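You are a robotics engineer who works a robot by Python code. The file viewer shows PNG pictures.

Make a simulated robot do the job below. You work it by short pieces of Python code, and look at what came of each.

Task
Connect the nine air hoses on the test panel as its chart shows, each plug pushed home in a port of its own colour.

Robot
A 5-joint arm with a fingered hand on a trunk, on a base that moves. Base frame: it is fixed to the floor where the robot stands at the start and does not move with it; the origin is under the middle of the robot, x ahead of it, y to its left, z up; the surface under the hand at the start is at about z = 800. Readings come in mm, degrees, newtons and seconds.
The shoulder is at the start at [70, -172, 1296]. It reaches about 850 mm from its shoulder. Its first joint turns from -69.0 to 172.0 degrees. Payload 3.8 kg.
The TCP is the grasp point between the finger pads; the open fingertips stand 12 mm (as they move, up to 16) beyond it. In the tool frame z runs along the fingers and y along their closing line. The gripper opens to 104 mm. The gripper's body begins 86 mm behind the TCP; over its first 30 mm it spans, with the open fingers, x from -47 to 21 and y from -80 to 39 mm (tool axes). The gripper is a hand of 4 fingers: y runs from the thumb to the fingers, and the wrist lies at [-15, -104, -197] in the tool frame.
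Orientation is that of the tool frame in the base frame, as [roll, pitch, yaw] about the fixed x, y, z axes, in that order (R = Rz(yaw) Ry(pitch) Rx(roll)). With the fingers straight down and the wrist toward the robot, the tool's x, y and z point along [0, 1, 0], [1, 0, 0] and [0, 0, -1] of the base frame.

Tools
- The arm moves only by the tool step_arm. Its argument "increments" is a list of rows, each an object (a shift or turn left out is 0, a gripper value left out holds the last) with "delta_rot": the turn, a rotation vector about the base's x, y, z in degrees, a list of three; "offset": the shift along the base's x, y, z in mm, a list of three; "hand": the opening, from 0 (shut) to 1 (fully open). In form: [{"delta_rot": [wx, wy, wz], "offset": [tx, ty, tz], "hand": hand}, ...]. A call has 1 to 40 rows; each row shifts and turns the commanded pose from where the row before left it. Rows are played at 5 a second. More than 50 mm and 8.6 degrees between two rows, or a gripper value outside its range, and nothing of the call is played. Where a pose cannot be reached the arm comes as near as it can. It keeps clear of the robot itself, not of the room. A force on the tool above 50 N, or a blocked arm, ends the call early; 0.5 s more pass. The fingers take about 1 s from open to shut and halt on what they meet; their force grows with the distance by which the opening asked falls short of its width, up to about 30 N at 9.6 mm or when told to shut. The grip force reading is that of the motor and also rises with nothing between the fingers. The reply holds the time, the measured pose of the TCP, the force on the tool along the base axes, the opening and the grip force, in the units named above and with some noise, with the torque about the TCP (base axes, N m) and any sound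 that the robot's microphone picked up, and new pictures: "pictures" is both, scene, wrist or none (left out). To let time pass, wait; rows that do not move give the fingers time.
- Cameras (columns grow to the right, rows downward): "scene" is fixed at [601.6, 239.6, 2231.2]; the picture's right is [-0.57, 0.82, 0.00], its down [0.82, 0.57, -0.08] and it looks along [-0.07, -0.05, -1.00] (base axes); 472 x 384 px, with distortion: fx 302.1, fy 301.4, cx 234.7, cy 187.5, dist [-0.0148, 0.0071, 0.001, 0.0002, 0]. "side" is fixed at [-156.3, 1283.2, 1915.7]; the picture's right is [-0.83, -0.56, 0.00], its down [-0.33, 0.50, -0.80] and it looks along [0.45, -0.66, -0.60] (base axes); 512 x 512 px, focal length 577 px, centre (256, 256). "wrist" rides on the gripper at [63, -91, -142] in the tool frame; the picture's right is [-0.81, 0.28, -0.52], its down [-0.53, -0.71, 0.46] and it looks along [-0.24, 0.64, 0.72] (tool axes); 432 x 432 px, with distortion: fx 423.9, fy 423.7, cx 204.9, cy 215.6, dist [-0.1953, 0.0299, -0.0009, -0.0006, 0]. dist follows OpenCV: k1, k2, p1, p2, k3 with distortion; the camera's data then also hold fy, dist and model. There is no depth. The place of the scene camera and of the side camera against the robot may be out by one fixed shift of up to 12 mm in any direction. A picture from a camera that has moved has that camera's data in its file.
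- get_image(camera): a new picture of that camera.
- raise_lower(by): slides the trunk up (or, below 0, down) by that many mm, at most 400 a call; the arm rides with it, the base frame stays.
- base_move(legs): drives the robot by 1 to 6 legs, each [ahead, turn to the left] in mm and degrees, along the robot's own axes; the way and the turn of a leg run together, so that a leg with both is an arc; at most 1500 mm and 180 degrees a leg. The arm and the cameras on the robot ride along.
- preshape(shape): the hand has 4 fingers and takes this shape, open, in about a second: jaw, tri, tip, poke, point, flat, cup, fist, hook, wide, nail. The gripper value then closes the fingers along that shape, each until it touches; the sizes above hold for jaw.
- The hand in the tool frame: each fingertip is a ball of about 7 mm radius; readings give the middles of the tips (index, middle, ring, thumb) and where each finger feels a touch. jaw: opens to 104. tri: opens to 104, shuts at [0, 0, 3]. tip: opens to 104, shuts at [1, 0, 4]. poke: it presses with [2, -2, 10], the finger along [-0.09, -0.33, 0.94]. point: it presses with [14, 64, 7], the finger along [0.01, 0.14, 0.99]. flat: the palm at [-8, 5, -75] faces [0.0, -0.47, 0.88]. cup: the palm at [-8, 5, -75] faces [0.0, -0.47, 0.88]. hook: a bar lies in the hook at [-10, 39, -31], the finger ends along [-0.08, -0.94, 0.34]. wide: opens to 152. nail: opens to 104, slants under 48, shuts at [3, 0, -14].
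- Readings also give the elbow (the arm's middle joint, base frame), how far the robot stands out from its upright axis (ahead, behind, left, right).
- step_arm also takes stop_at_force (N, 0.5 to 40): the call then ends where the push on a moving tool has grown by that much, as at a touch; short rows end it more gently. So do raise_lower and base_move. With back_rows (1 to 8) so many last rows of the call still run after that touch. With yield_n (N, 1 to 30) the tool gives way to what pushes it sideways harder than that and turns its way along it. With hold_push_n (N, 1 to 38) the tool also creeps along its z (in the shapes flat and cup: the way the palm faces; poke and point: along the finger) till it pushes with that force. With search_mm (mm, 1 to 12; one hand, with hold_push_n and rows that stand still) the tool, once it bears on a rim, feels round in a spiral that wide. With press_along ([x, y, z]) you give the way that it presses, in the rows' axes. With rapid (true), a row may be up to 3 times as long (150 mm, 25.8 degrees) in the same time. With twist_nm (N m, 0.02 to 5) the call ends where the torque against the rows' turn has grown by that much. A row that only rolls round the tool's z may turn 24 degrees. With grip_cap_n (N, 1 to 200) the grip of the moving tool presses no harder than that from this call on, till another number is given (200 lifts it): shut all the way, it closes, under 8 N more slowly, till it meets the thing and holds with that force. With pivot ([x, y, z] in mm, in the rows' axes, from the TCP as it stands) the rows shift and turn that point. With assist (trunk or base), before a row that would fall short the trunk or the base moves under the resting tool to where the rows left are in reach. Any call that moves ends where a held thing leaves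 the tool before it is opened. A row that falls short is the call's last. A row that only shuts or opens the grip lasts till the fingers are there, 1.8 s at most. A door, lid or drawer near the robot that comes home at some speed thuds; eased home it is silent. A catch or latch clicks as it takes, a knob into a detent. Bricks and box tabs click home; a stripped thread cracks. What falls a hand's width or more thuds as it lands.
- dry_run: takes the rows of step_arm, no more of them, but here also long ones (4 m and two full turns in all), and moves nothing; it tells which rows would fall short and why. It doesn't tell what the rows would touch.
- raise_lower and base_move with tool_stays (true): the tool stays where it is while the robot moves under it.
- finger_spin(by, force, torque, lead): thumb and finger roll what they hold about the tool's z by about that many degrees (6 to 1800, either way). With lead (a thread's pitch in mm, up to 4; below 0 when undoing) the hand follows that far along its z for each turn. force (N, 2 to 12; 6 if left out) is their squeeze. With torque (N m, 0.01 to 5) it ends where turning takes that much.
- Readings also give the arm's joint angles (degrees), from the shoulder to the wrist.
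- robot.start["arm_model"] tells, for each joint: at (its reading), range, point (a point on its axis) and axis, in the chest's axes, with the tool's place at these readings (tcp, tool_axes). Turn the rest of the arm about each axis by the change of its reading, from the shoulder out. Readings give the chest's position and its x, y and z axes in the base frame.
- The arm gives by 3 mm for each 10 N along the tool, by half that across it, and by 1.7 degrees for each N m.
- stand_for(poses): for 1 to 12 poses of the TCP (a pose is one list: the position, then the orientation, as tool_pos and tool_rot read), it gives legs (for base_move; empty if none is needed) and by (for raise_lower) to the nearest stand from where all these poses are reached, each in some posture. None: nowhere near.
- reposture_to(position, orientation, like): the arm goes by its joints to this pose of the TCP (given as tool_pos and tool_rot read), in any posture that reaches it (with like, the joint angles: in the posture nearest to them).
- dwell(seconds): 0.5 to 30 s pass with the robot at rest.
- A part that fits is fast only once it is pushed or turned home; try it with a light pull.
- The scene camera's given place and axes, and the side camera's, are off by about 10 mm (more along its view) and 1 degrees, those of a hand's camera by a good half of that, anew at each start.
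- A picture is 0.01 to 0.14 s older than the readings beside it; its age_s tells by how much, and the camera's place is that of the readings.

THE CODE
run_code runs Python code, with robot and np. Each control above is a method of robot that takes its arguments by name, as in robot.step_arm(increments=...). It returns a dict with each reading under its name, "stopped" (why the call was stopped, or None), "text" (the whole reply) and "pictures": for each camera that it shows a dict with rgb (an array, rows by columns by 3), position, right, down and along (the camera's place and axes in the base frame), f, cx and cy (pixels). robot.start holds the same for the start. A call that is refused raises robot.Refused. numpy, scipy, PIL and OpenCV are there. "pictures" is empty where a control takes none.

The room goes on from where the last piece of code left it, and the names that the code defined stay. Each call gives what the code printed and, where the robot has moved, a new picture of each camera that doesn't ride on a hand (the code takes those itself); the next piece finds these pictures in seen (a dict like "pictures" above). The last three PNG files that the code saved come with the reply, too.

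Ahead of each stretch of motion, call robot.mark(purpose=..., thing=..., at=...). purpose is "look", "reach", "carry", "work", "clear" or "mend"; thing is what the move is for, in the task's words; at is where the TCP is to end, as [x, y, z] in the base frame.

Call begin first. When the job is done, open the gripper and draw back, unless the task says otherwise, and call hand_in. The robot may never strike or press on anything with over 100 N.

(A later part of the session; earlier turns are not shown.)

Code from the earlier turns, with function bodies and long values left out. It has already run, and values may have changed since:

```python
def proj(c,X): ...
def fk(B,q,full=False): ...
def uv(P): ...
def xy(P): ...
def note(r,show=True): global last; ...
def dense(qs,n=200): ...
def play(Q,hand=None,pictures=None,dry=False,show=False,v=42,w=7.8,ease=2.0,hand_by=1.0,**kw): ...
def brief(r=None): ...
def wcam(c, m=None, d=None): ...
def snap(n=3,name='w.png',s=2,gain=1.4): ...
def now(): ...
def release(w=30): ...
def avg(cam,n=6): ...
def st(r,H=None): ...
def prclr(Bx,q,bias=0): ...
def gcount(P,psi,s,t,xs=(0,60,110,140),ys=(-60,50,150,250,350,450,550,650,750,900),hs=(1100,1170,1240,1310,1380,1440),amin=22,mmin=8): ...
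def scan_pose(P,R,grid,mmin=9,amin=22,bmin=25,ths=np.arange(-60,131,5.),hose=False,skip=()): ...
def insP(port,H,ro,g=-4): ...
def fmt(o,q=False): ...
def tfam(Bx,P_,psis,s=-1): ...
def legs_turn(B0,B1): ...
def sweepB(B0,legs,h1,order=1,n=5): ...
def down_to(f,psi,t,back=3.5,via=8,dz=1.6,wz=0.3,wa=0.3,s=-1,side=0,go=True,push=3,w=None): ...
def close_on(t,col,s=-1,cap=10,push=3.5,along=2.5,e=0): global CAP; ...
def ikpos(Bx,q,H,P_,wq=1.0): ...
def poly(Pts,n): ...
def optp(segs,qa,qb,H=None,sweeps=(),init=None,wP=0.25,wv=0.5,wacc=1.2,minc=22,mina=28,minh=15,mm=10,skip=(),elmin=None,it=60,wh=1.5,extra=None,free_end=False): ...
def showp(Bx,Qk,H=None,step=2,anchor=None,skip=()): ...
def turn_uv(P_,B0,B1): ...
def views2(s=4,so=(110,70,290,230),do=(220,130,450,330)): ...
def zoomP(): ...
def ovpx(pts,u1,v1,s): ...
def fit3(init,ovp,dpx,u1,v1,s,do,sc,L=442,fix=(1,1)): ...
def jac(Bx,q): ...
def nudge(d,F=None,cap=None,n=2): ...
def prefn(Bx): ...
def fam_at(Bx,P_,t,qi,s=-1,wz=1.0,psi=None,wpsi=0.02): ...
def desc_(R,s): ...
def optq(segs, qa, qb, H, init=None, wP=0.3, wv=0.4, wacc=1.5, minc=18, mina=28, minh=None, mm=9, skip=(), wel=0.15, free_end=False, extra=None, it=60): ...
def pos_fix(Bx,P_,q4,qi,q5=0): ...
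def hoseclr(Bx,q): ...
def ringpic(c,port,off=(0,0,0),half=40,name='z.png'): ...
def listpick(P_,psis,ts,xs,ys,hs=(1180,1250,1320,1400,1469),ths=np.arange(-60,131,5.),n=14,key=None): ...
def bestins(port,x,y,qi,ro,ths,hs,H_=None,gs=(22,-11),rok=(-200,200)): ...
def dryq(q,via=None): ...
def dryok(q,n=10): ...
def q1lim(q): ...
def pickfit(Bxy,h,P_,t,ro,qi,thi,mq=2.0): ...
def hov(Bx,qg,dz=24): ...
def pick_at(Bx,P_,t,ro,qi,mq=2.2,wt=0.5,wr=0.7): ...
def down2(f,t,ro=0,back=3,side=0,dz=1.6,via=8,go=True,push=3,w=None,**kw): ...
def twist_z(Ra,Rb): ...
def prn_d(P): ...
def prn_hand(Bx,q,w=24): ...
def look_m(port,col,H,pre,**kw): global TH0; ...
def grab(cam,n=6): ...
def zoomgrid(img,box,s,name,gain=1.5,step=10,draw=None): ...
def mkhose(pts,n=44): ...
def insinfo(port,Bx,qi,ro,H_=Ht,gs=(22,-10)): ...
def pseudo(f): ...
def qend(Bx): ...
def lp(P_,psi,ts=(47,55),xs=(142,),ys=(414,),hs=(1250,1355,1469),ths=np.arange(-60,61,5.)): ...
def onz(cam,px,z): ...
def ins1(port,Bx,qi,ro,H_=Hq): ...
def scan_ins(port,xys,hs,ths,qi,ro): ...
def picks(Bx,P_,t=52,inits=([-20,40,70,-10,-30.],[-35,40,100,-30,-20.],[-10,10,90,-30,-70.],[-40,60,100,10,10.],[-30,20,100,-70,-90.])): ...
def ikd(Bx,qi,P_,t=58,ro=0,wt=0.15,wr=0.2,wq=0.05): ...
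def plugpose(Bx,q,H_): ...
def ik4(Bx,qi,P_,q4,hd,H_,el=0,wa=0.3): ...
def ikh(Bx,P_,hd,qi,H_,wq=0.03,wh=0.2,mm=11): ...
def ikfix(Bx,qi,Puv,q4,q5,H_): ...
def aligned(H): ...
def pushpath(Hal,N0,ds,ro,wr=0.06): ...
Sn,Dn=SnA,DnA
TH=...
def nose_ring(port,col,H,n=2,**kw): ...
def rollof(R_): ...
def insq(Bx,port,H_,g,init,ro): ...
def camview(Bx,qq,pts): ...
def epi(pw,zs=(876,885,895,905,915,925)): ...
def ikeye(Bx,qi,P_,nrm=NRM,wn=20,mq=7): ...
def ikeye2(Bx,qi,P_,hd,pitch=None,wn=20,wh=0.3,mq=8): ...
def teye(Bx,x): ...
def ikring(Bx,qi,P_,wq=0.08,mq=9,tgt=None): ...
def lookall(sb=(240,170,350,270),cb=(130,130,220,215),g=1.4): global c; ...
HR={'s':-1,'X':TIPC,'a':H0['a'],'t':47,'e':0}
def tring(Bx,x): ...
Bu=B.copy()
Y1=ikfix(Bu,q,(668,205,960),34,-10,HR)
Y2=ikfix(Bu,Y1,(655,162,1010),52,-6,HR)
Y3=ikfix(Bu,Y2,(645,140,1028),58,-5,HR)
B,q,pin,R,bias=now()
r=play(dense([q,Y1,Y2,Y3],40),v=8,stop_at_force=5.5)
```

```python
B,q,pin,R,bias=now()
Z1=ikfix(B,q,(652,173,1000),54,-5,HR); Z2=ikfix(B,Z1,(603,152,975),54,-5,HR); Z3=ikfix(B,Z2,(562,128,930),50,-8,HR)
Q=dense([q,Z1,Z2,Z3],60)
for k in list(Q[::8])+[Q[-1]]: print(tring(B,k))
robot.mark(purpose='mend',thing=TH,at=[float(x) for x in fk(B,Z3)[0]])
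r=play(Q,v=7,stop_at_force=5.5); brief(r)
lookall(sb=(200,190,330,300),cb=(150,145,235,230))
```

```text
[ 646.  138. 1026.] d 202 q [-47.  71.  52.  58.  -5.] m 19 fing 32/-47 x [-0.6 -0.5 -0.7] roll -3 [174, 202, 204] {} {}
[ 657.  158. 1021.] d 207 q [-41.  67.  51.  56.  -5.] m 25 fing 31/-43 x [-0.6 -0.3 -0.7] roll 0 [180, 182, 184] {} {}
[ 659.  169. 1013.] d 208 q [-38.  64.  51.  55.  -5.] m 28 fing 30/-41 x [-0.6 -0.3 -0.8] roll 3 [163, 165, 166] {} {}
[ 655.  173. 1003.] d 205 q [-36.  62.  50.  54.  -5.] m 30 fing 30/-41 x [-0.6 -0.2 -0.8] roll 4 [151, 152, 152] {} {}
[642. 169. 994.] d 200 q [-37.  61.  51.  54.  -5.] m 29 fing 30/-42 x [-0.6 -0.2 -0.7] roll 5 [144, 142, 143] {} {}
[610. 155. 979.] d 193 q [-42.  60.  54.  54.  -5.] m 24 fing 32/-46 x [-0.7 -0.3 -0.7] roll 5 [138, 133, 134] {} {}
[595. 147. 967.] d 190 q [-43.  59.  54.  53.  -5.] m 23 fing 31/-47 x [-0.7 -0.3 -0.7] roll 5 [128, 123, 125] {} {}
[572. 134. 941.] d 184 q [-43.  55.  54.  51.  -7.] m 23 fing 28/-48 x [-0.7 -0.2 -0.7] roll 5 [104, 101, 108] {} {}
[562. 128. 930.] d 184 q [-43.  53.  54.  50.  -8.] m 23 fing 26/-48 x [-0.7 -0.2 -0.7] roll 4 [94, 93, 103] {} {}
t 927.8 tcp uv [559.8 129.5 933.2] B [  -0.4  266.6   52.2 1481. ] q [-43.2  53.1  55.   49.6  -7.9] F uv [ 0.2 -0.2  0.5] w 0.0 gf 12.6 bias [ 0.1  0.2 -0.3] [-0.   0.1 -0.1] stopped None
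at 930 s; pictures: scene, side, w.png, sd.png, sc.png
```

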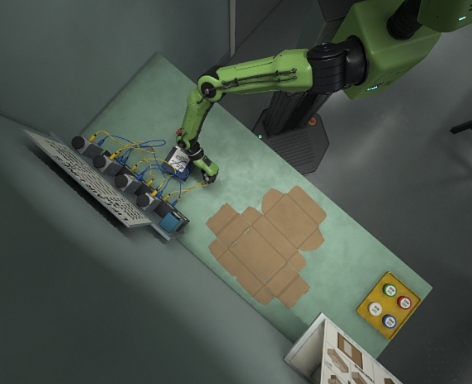

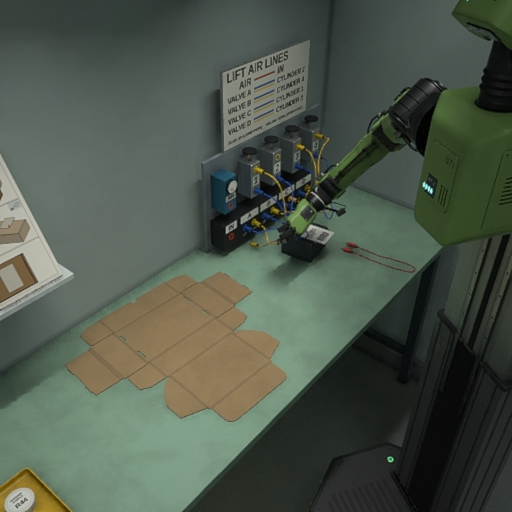

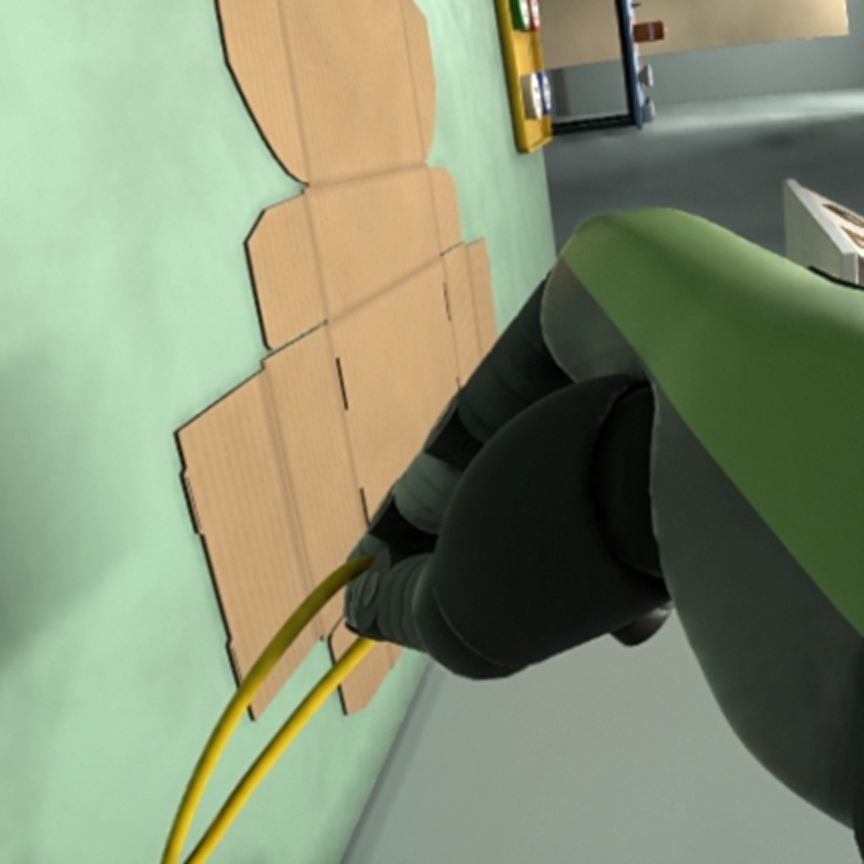

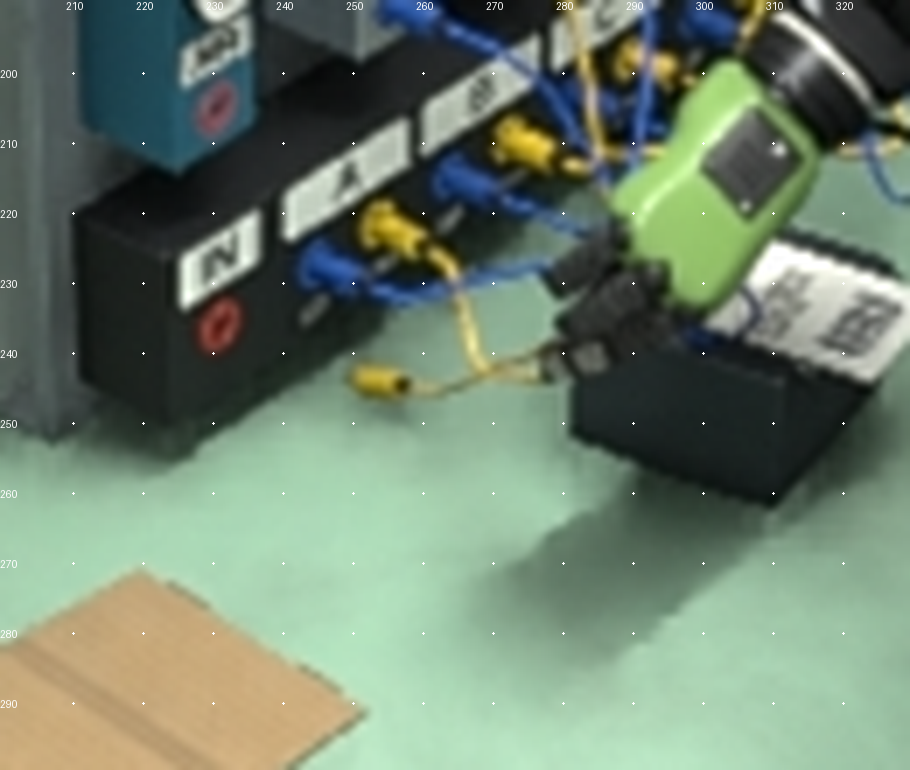

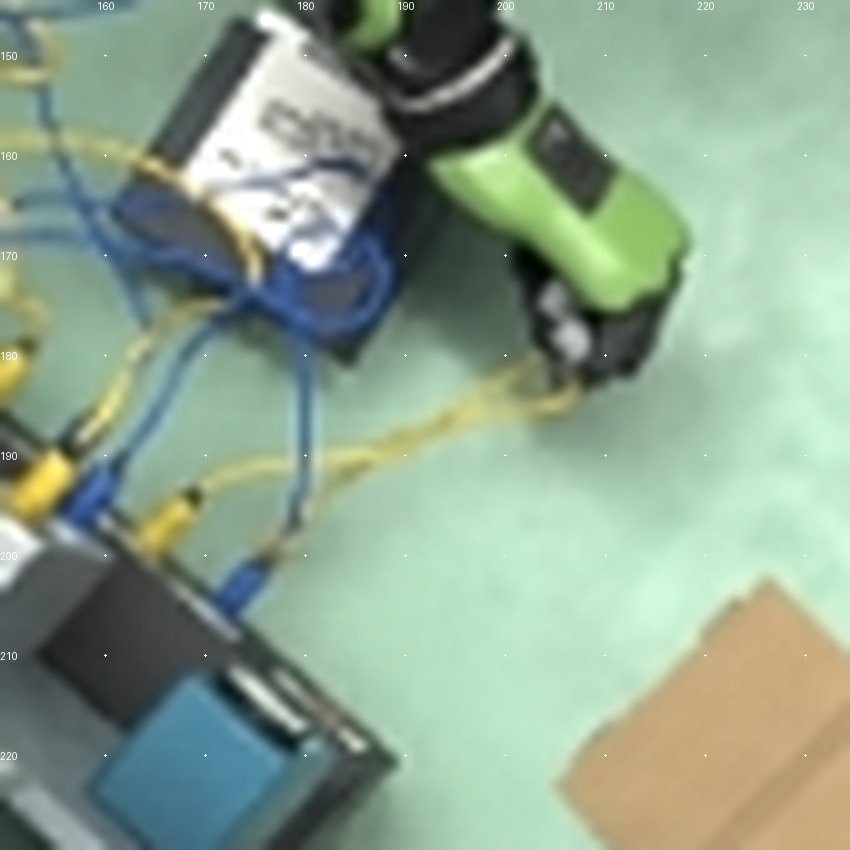

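```python
B,q,pin,R,bias=now()
S1=ikfix(B,q,(572,175,890),38,-12,HR); S2=ikfix(B,S1,(585,215,865),25,-16,HR); S3=ikfix(B,S2,(595,245,855),15,-18,HR)
Q=dense([q,S1,S2,S3],60)
for k in list(Q[::10])+[Q[-1]]: print(tring(B,k))
robot.mark(purpose='mend',thing=TH,at=[float(x) for x in fk(B,S3)[0]])
r=play(Q,v=5,stop_at_force=6); brief(r); print(tring(B,now()[1]))
lookall(sb=(200,190,330,300),cb=(150,145,235,230))
```

```text
[561. 130. 930.] d 186 q [-43.  53.  55.  50.  -8.] m 23 fing 26/-48 x [-0.7 -0.2 -0.7] roll 4 [96, 94, 103] {} {}
[564. 149. 913.] d 190 q [-39.  49.  55.  45.  -9.] m 27 fing 22/-47 x [-0.7 -0.2 -0.7] roll 5 [94, 79, 87] {} {}
[569. 167. 897.] d 196 q [-35.  46.  55.  40. -11.] m 31 fing 18/-45 x [-0.7 -0.1 -0.7] roll 5 [84, 77, 80] {} {}
[576. 186. 882.] d 204 q [-31.  43.  55.  35. -13.] m 35 fing 13/-44 x [-0.7 -0.1 -0.7] roll 4 [85, 87, 84] {} {}
[582. 206. 869.] d 217 q [-28.  41.  57.  28. -15.] m 38 fing 8/-44 x [-0.7 -0.1 -0.7] roll 2 [98, 108, 100] {} {}
[589. 227. 860.] d 231 q [-25.  39.  58.  21. -17.] m 41 fing 3/-44 x [-0.7 -0.  -0.7] roll 0 [118, 133, 122] {} {}
[595. 245. 855.] d 244 q [-22.  37.  59.  15. -18.] m 44 fing -1/-44 x [-0.7 -0.  -0.7] roll -1 [138, 157, 144] {} {}
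STOPPED stopped in row 23: the force on the tool changed by as much as was asked; the commanded pose now lies on the row's line, as far along as the tool got
t 935.1 tcp uv [582.2 202.  871.2] B [  -0.1  265.9   52.2 1481. ] q [-27.9  41.   55.7  28.1 -15.4] F uv [ 3.4 -3.6 -0.1] w 0.0 gf 12.3 bias [-0.6  1.5 -0.3] [0.2 0.  0.1] stopped stopped in row 23: the force on the tool changed by as much as was asked; the commanded pose now lies on the row's line, as far along as the tool got
[584. 202. 868.] d 211 q [-28.  41.  56.  28. -15.] m 38 fing 8/-44 x [-0.7 -0.1 -0.7] roll 1 [94, 104, 96] {} {}
at 935 s; pictures: scene, side, w.png, sd.png, sc.png
```

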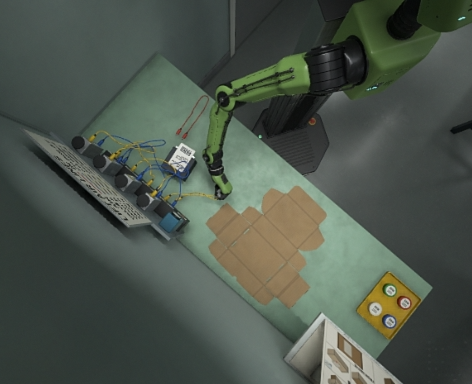

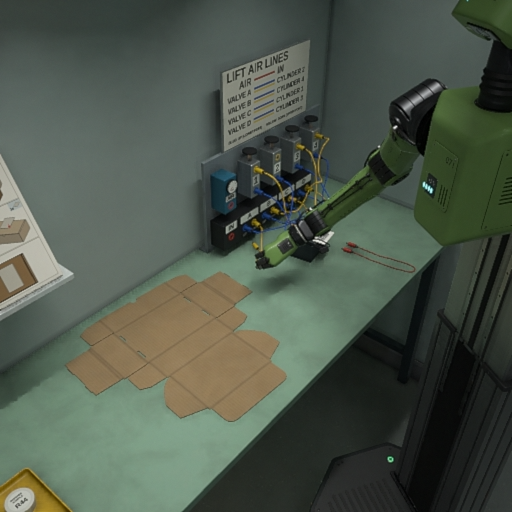

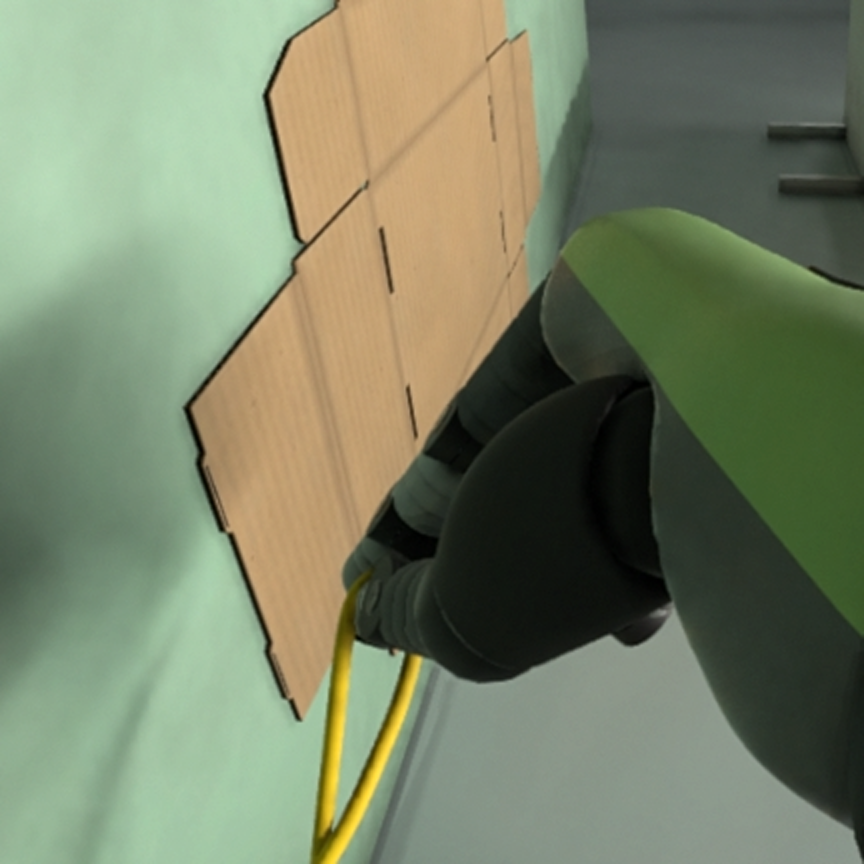

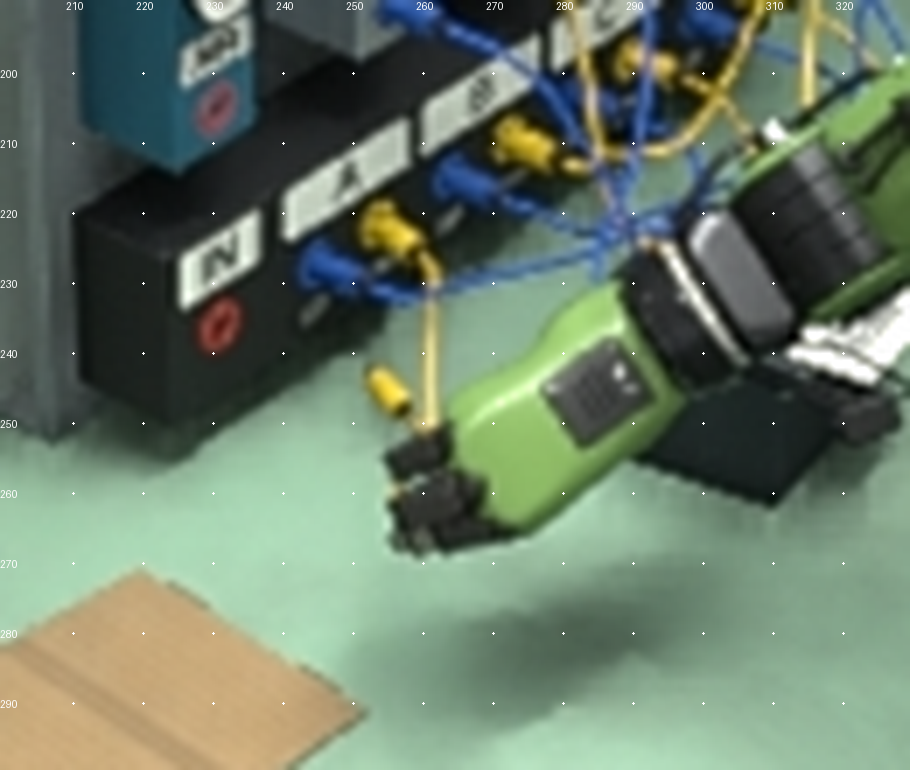

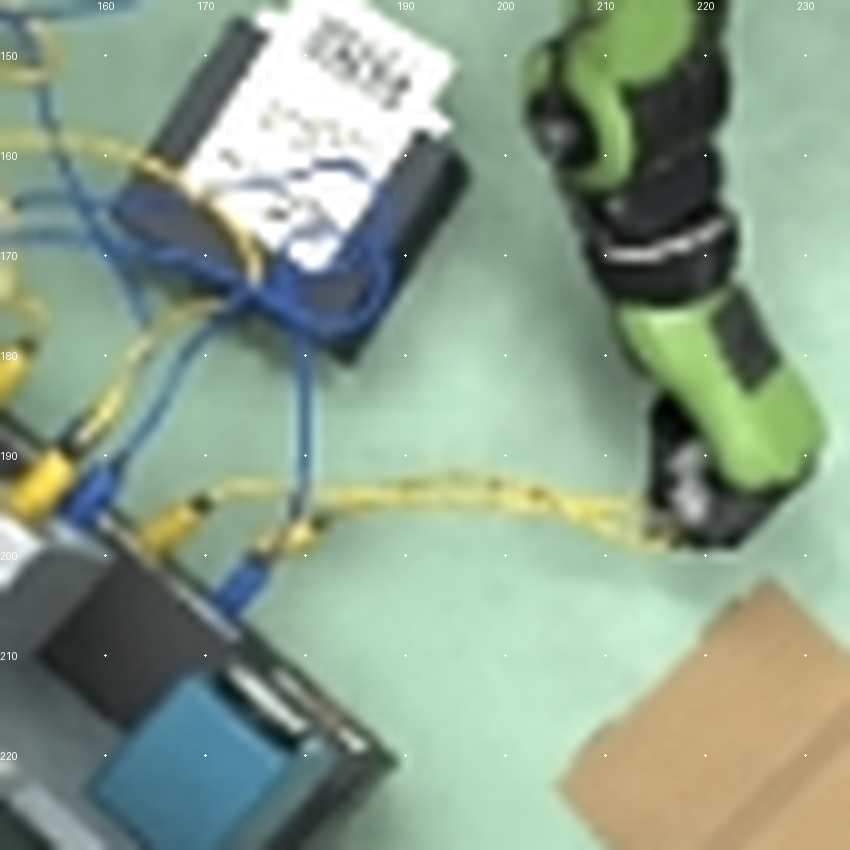

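```python
B,q,pin,R,bias=now()
T1=ikfix(B,q,(588,186,845),27,-18,HR); T2=ikfix(B,T1,(592,182,818),26,-20,HR)
print(tring(B,T1)); print(tring(B,T2))
Bl=B.copy(); Bl[3]=1430
T0=ikfix(B,q,(590,184,868),30,-15,HR); print(tring(B,T0),tring(Bl,T0))
robot.mark(purpose='mend',thing=TH,at=[float(x) for x in fk(Bl,T0)[0]])
r=play(dense([q,T0],12),v=10); brief(r)
r=note(robot.raise_lower(by=-50.0),False); brief(r)
r=release(34); st(r)
lookall(sb=(200,190,330,300),cb=(150,145,235,230))
```

```text
[588. 186. 845.] d 198 q [-24.  38.  49.  27. -18.] m 42 fing 1/-44 x [-0.7 -0.  -0.7] roll -1 [88, 97, 90] {} {}
[592. 182. 818.] d 197 q [-18.  35.  41.  26. -20.] m 39 fing -6/-44 x [-0.7  0.  -0.7] roll -3 [95, 107, 99] {'table_hand': 26} {}
[590. 184. 868.] d 194 q [-28.  42.  53.  30. -15.] m 38 fing 6/-44 x [-0.7 -0.1 -0.7] roll 1 [81, 89, 82] {} {} [590. 184. 817.] d 200 q [-28.  42.  53.  30. -15.] m 38 fing 6/-44 x [-0.7 -0.1 -0.7] roll 1 [69, 80, 72] {'table_hand': 26} {}
t 936.3 tcp uv [586.8 188.4 871.2] B [  -0.5  266.7   52.2 1481. ] q [-27.8  41.5  53.3  29.8 -14.7] F uv [-0.2  0.4 -0.4] w 0.0 gf 11.9 bias [-0.1  0.7  0.2] [0.1 0.  0.1] stopped None
t 937.4 tcp uv [587.8 187.2 820.9] B [  -0.8  267.    52.2 1432.5] q [-27.5  41.3  52.7  30.1 -15. ] F uv [ 0.3 -0.1  0.1] w 0.0 gf 12.2 bias [ 0.9  0.3 -0.4] [-0.1  0.1 -0.1] stopped None
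t 939.3 F [0.1, 0.4, 0.6] w 33.0 gf 0.1 tips [-0.6, 24.9, 4.6] [0.2, -25.0, 3.8] touch None z 818.0 None
at 939 s; pictures: scene, side, w.png, sd.png, sc.png
```

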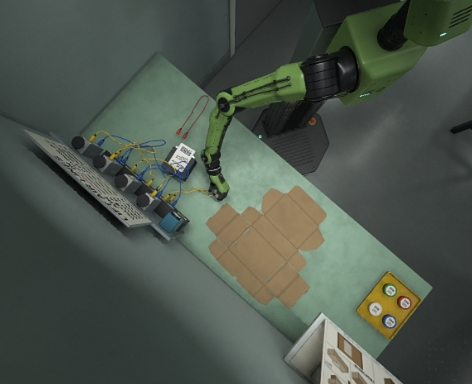

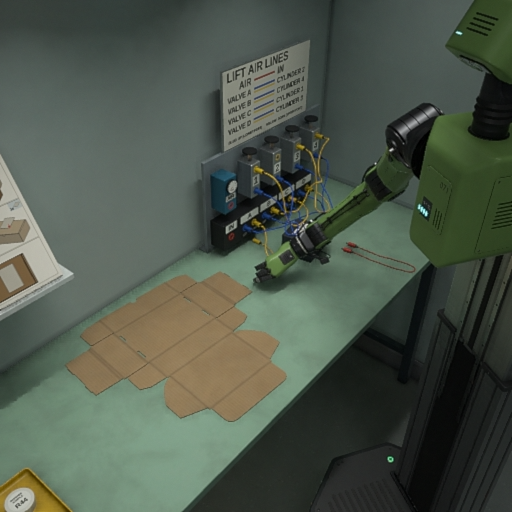

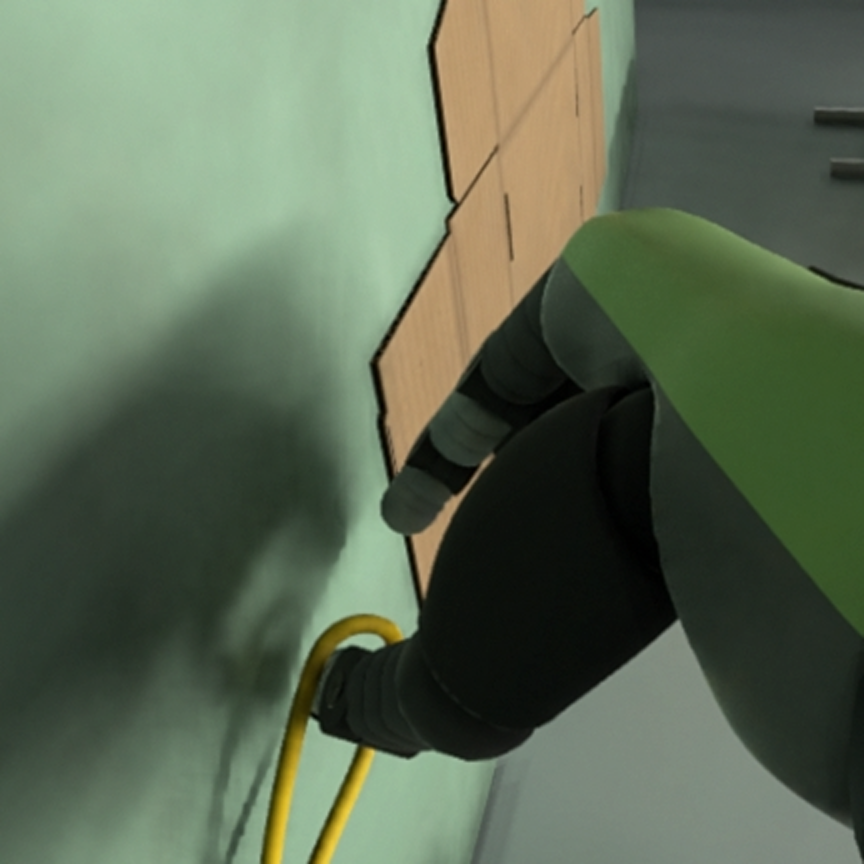

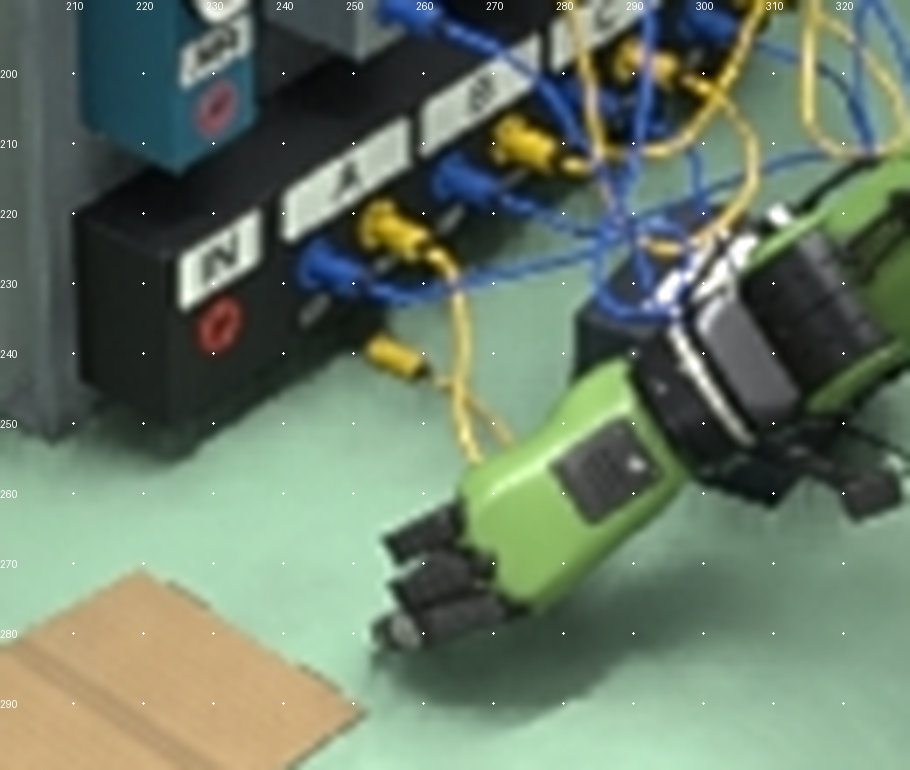

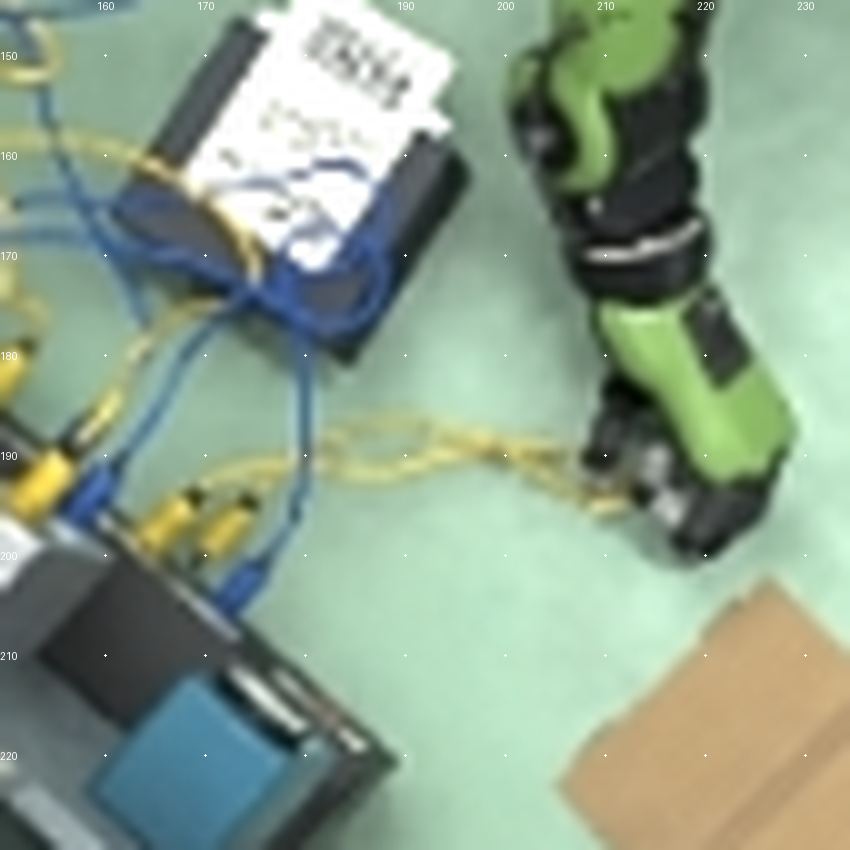

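```python
B,q,pin,R,bias=now()
U1=ikfix(B,q,(590,225,819),20,-16,HR); U2=ikfix(B,U1,(592,262,822),10,-18,HR)
Q=dense([q,U1,U2],40)
for k in list(Q[::10])+[Q[-1]]: print(tring(B,k))
robot.mark(purpose='mend',thing=TH,at=[float(x) for x in fk(B,U2)[0]])
r=play(Q,v=5,stop_at_force=4); brief(r); st(r); print(tring(B,now()[1]))
lookall(sb=(200,190,330,300),cb=(150,145,235,230))
```

```text
[589. 187. 818.] d 203 q [-28.  41.  53.  30. -15.] m 38 fing 7/-44 x [-0.7 -0.1 -0.7] roll 1 [72, 83, 76] {'table_hand': 27} {}
[589. 206. 818.] d 218 q [-27.  41.  56.  25. -15.] m 39 fing 5/-44 x [-0.7 -0.1 -0.7] roll 0 [89, 104, 94] {'table_hand': 27} {}
[590. 225. 819.] d 234 q [-26.  40.  60.  20. -16.] m 40 fing 4/-44 x [-0.7 -0.  -0.7] roll -0 [107, 125, 113] {'table_hand': 28} {}
[591. 244. 820.] d 249 q [-25.  39.  63.  15. -17.] m 41 fing 2/-44 x [-0.7 -0.  -0.7] roll -1 [127, 147, 134] {'table_hand': 29} {}
[592. 262. 822.] d 264 q [-24.  39.  66.  10. -18.] m 42 fing 0/-43 x [-0.7 -0.  -0.7] roll -2 [147, 168, 154] {} {}
STOPPED stopped in row 11: the force on the tool changed by as much as was asked; the commanded pose now lies on the row's line, as far along as the tool got
t 942.1 tcp uv [589.5 226.7 822.4] B [  -0.1  266.3   52.2 1428.9] q [-27.4  41.1  62.6  17.6 -15.3] F uv [ 2.3 -2.9  0.8] w 34.3 gf 0.0 bias [ 0.5  0.1 -1.3] [-0.1 -0.1 -0. ] stopped stopped in row 11: the force on the tool changed by as much as was asked; the commanded pose now lies on the row's line, as far along as the tool got
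t 942.1 F [2.0, -3.1, 0.8] w 34.3 gf 0.0 tips [-0.6, 24.9, 4.6] [-0.2, -26.0, 2.6] touch None z 820.0 None
[590. 227. 824.] d 235 q [-27.  41.  63.  18. -15.] m 39 fing 3/-44 x [-0.7 -0.1 -0.7] roll -1 [110, 128, 116] {} {}
at 942 s; pictures: scene, side, w.png, sd.png, sc.png
```

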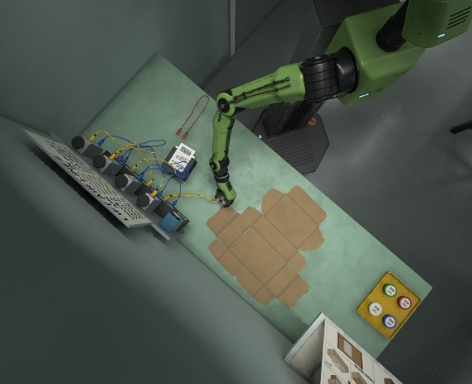

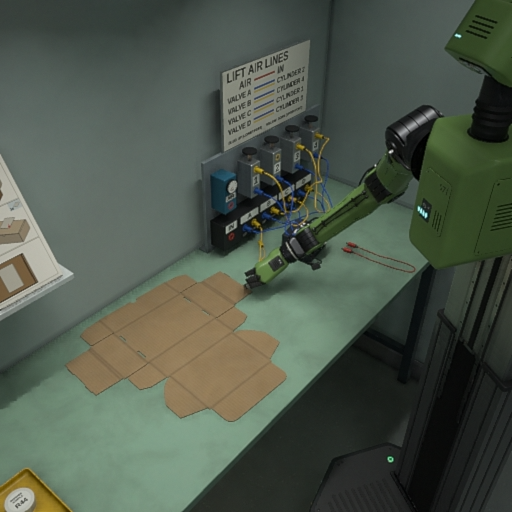

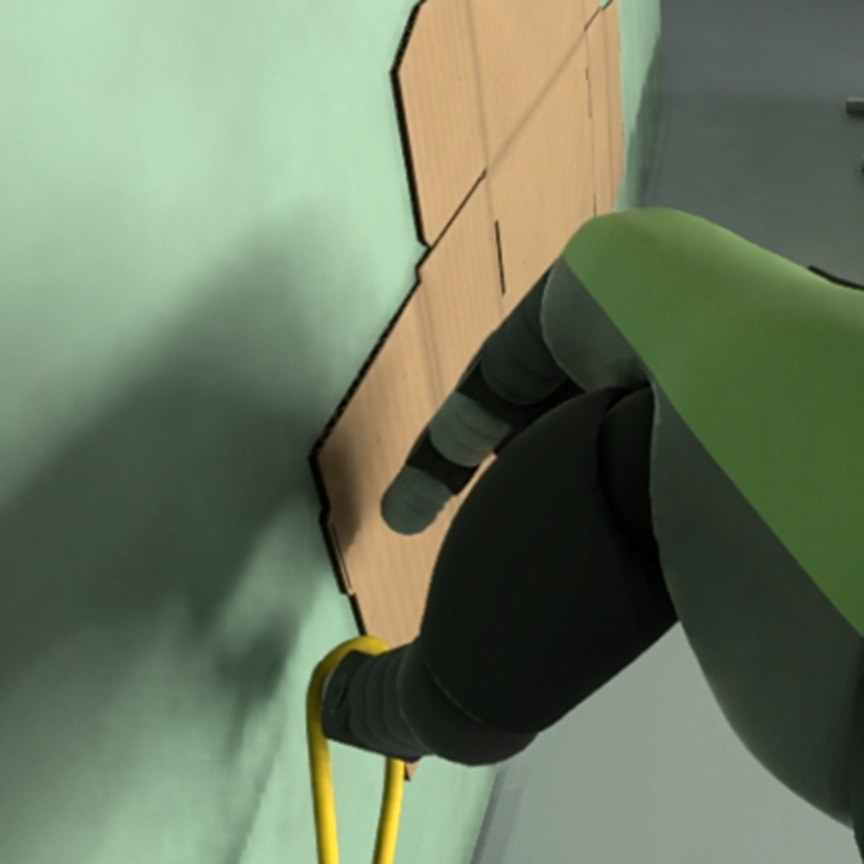

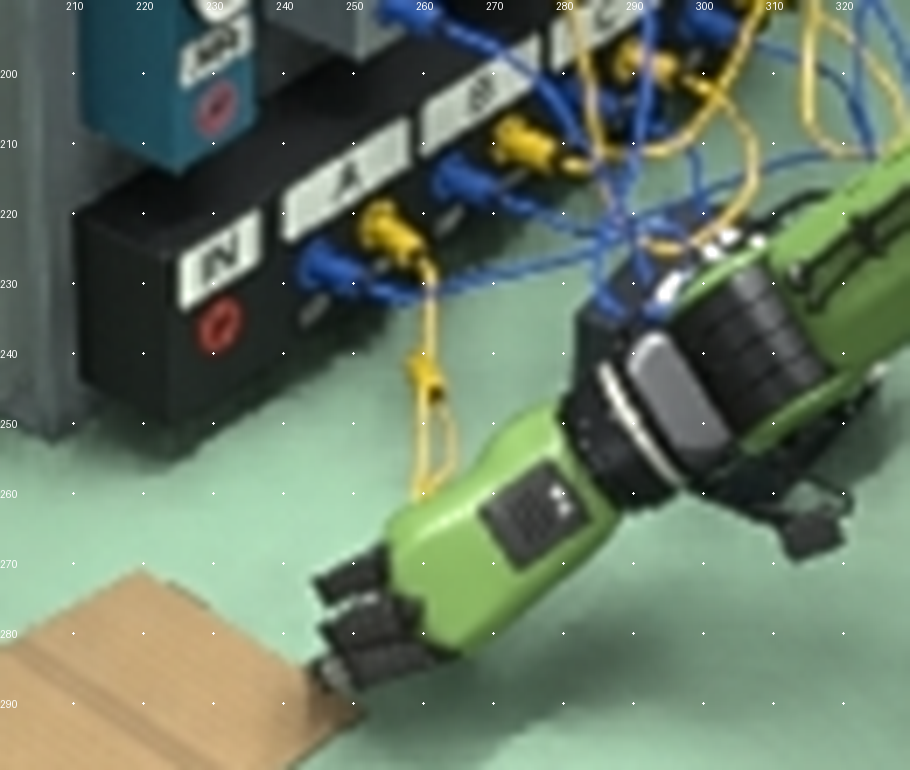

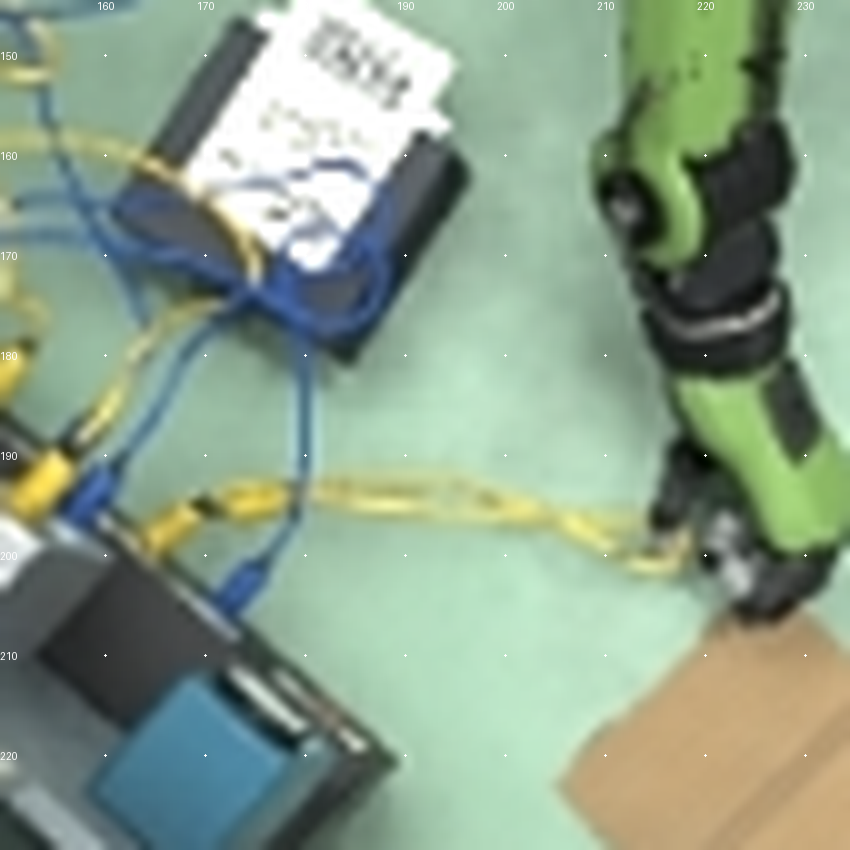

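```python
B,q,pin,R,bias=now()
V1=ikfix(B,q,(566,195,820),26,-16,HR); V2=ikfix(B,V1,(540,158,818),36,-16,HR); V3=ikfix(B,V2,(545,146,818),38,-16,HR)
zt=uv(fk(B,V3)[1][:,2]); V4=ikfix(B,V3,np.array([545,146,818])-42*zt+[6,-4,4],44,-12,HR)
Q=dense([q,V1,V2,V3],40)
for k in list(Q[::10])+[V3,V4]: print(tring(B,k))
robot.mark(purpose='mend',thing=TH,at=[float(x) for x in fk(B,V4)[0]])
r=play(Q,v=12,stop_at_force=3.5); brief(r)
if not r['stopped']:
    r=play(dense([now()[1],V4],20),v=8,stop_at_force=3); brief(r)
lookall(sb=(200,190,330,300),cb=(150,145,235,230))
```

```text
[590. 227. 820.] d 234 q [-27.  41.  63.  18. -15.] m 39 fing 3/-44 x [-0.7 -0.1 -0.7] roll -1 [109, 127, 115] {'table_hand': 29} {}
[576. 206. 820.] d 225 q [-31.  42.  62.  23. -16.] m 35 fing 6/-44 x [-0.7 -0.1 -0.7] roll -1 [91, 103, 95] {'table_hand': 29} {}
[558. 187. 819.] d 221 q [-34.  42.  60.  28. -16.] m 32 fing 10/-45 x [-0.7 -0.1 -0.7] roll -0 [82, 85, 83] {'table_hand': 29} {}
[541. 162. 818.] d 217 q [-36.  42.  58.  35. -16.] m 30 fing 13/-46 x [-0.7 -0.1 -0.7] roll 1 [65, 70, 67] {'table_hand': 28} {}
[545. 146. 818.] d 204 q [-36.  43.  54.  38. -16.] m 30 fing 13/-46 x [-0.7 -0.1 -0.7] roll 1 [53, 58, 54] {'table_hand': 28} {}
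[522. 136. 852.] d 211 q [-45.  49.  60.  44. -12.] m 21 fing 24/-49 x [-0.7 -0.2 -0.7] roll 3 [57, 56, 63] {} {}
t 947.2 tcp uv [543.9 147.2 819.9] B [  -1.3  267.3   52.2 1427. ] q [-35.5  42.4  53.7  37.9 -16.1] F uv [-0.1 -0.3  0.1] w 32.8 gf 0.0 bias [1.4 0.2 2.1] [ 0.1 -0.1  0.1] stopped None
t 949.6 tcp uv [520.6 136.6 854.7] B [  -1.3  267.3   52.2 1427. ] q [-44.8  48.7  60.   44.2 -12. ] F uv [-0.5  0.3 -0.2] w 32.8 gf 0.1 bias [1.  0.4 1.1] [-0. -0.  0.] stopped None
at 950 s; pictures: scene, side, w.png, sd.png, sc.png
```

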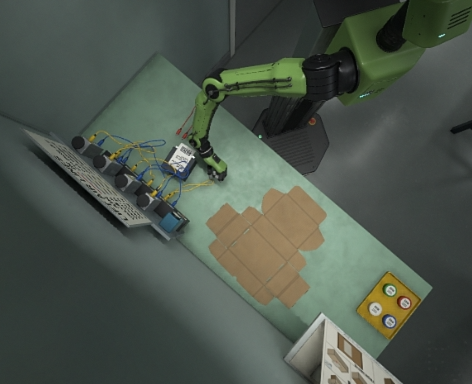

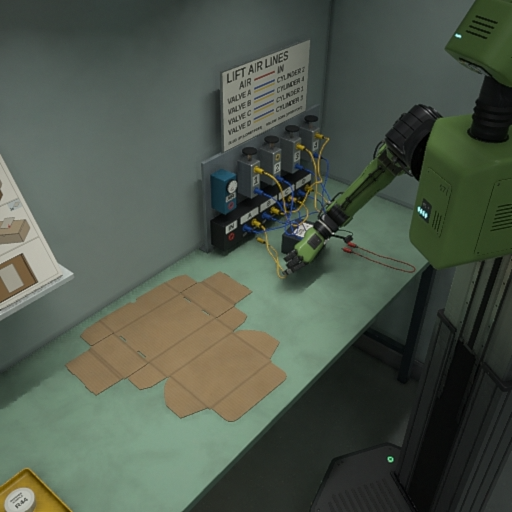

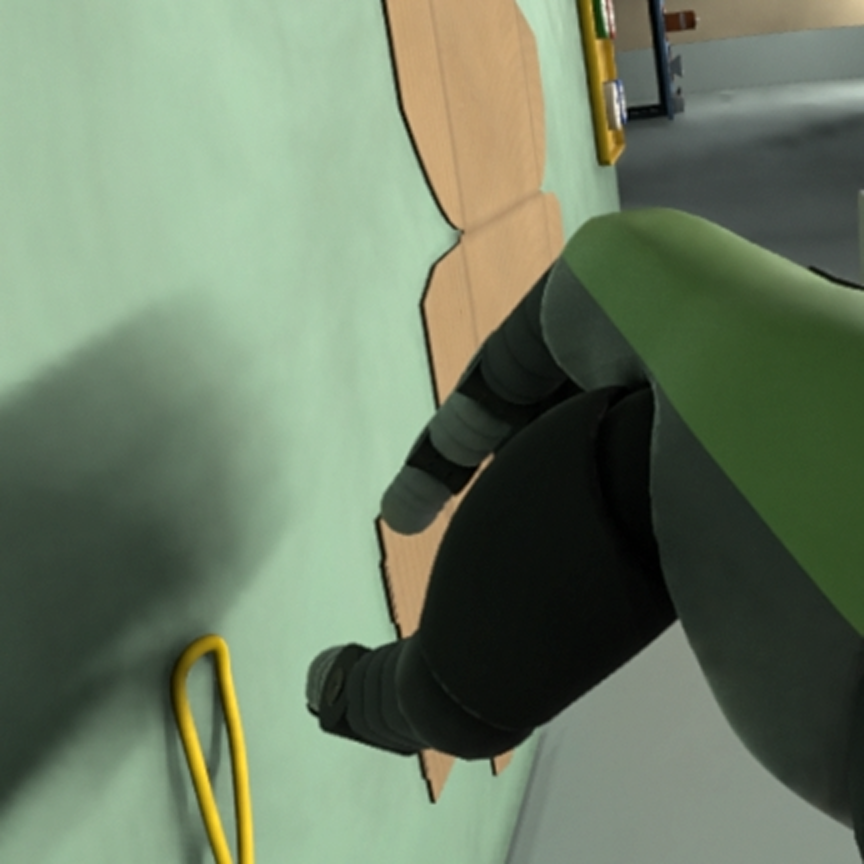

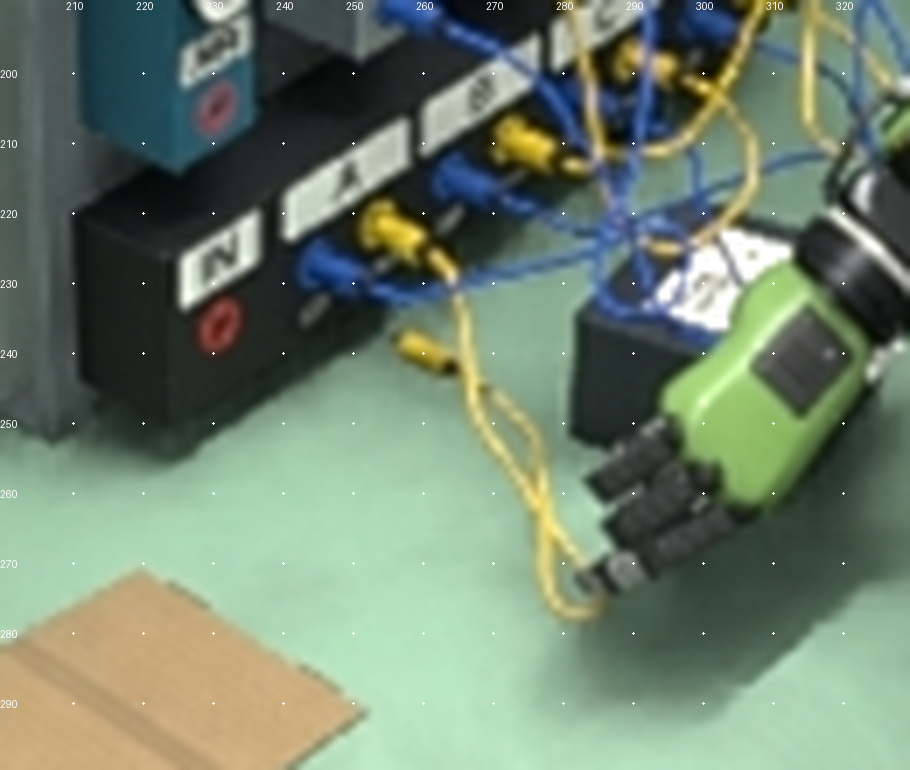

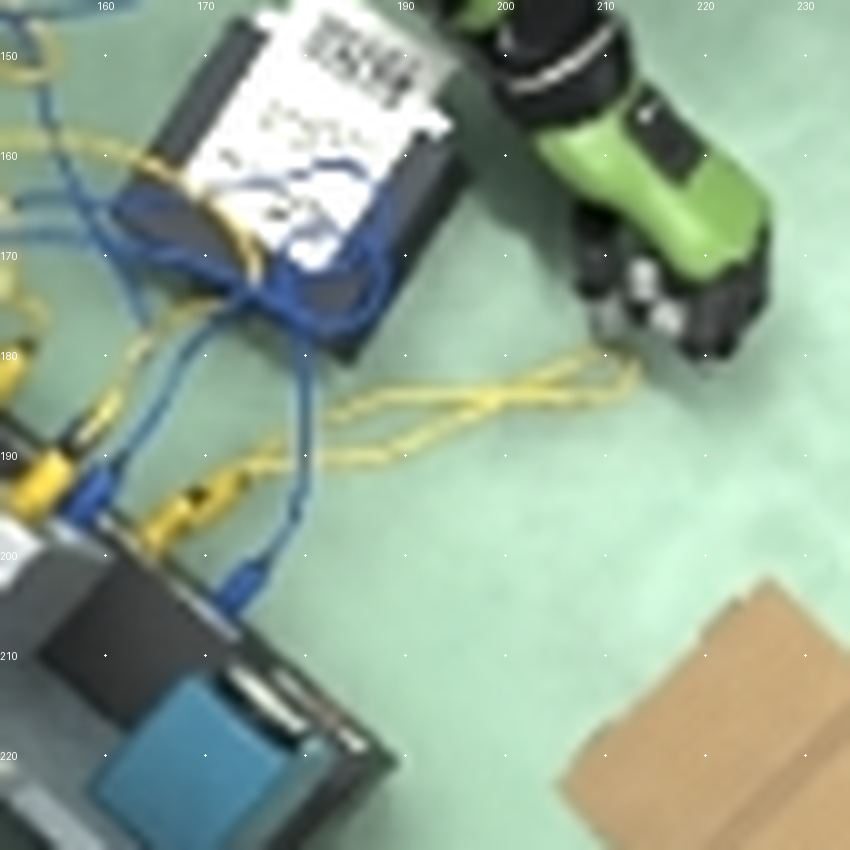

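```python
Sn['rgb']=avg('scene',12)['rgb']; Dn['rgb']=avg('side',12)['rgb']
zoomgrid(Dn['rgb'],(252,228,297,283),18,'sd.png',gain=1.3)
zoomgrid(Sn['rgb'],(165,170,220,202),18,'sc.png',gain=1.2)
cE=snap(4,gain=1.3,name='w.png'); wE=wcam(cE)
for nm,pw in (('apex',(103,320)),('tail a',(113,345)),('tail b',(119,380)),('tail c',(123,420)),('anch a',(90,345)),('anch b',(102,395)),('anch c',(113,425))):
    print(nm,[(z,onz(wE,pw,z)[:2].round(0).tolist(),np.round(proj(Sn,xy(onz(wE,pw,z))),1).tolist(),np.round(proj(Dn,xy(onz(wE,pw,z))),1).tolist()) for z in (802,808,814,820)])
```

```text
apex [(802, [539.0, 134.0], [213.4, 182.1], [281.9, 277.7]), (808, [534.0, 128.0], [213.1, 180.1], [284.8, 275.9]), (814, [528.0, 121.0], [212.7, 178.1], [287.7, 274.1]), (820, [522.0, 114.0], [212.4, 176.1], [290.6, 272.3])]
tail a [(802, [556.0, 135.0], [211.1, 184.8], [277.5, 275.5]), (808, [550.0, 128.0], [210.9, 182.7], [280.6, 273.8]), (814, [543.0, 121.0], [210.6, 180.6], [283.7, 272.1]), (820, [536.0, 115.0], [210.4, 178.5], [286.8, 270.4])]
tail b [(802, [577.0, 129.0], [207.3, 187.3], [273.5, 272.1]), (808, [569.0, 123.0], [207.3, 185.1], [276.7, 270.6]), (814, [561.0, 116.0], [207.2, 182.8], [280.0, 269.0]), (820, [554.0, 110.0], [207.2, 180.6], [283.3, 267.5])]
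tail c [(802, [599.0, 120.0], [202.7, 189.5], [269.8, 267.9]), (808, [590.0, 114.0], [202.9, 187.2], [273.2, 266.6]), (814, [581.0, 108.0], [203.0, 184.9], [276.6, 265.3]), (820, [573.0, 102.0], [203.2, 182.5], [280.0, 263.9])]
anch a [(802, [543.0, 119.0], [210.5, 180.5], [284.0, 274.9]), (808, [537.0, 113.0], [210.3, 178.6], [286.8, 273.2]), (814, [531.0, 107.0], [210.1, 176.7], [289.5, 271.6]), (820, [525.0, 101.0], [209.9, 174.7], [292.3, 269.9])]
anch b [(802, [572.0, 113.0], [205.5, 184.3], [277.9, 270.3]), (808, [564.0, 108.0], [205.6, 182.2], [280.9, 268.9]), (814, [557.0, 102.0], [205.6, 180.1], [284.0, 267.5]), (820, [549.0, 96.0], [205.6, 178.0], [287.0, 266.0])]
anch c [(802, [593.0, 112.0], [202.2, 187.4], [272.8, 267.4]), (808, [585.0, 106.0], [202.4, 185.2], [276.1, 266.1]), (814, [576.0, 100.0], [202.6, 183.0], [279.4, 264.8]), (820, [568.0, 95.0], [202.7, 180.7], [282.6, 263.5])]
at 950 s; pictures: sd.png, sc.png, w.png
```

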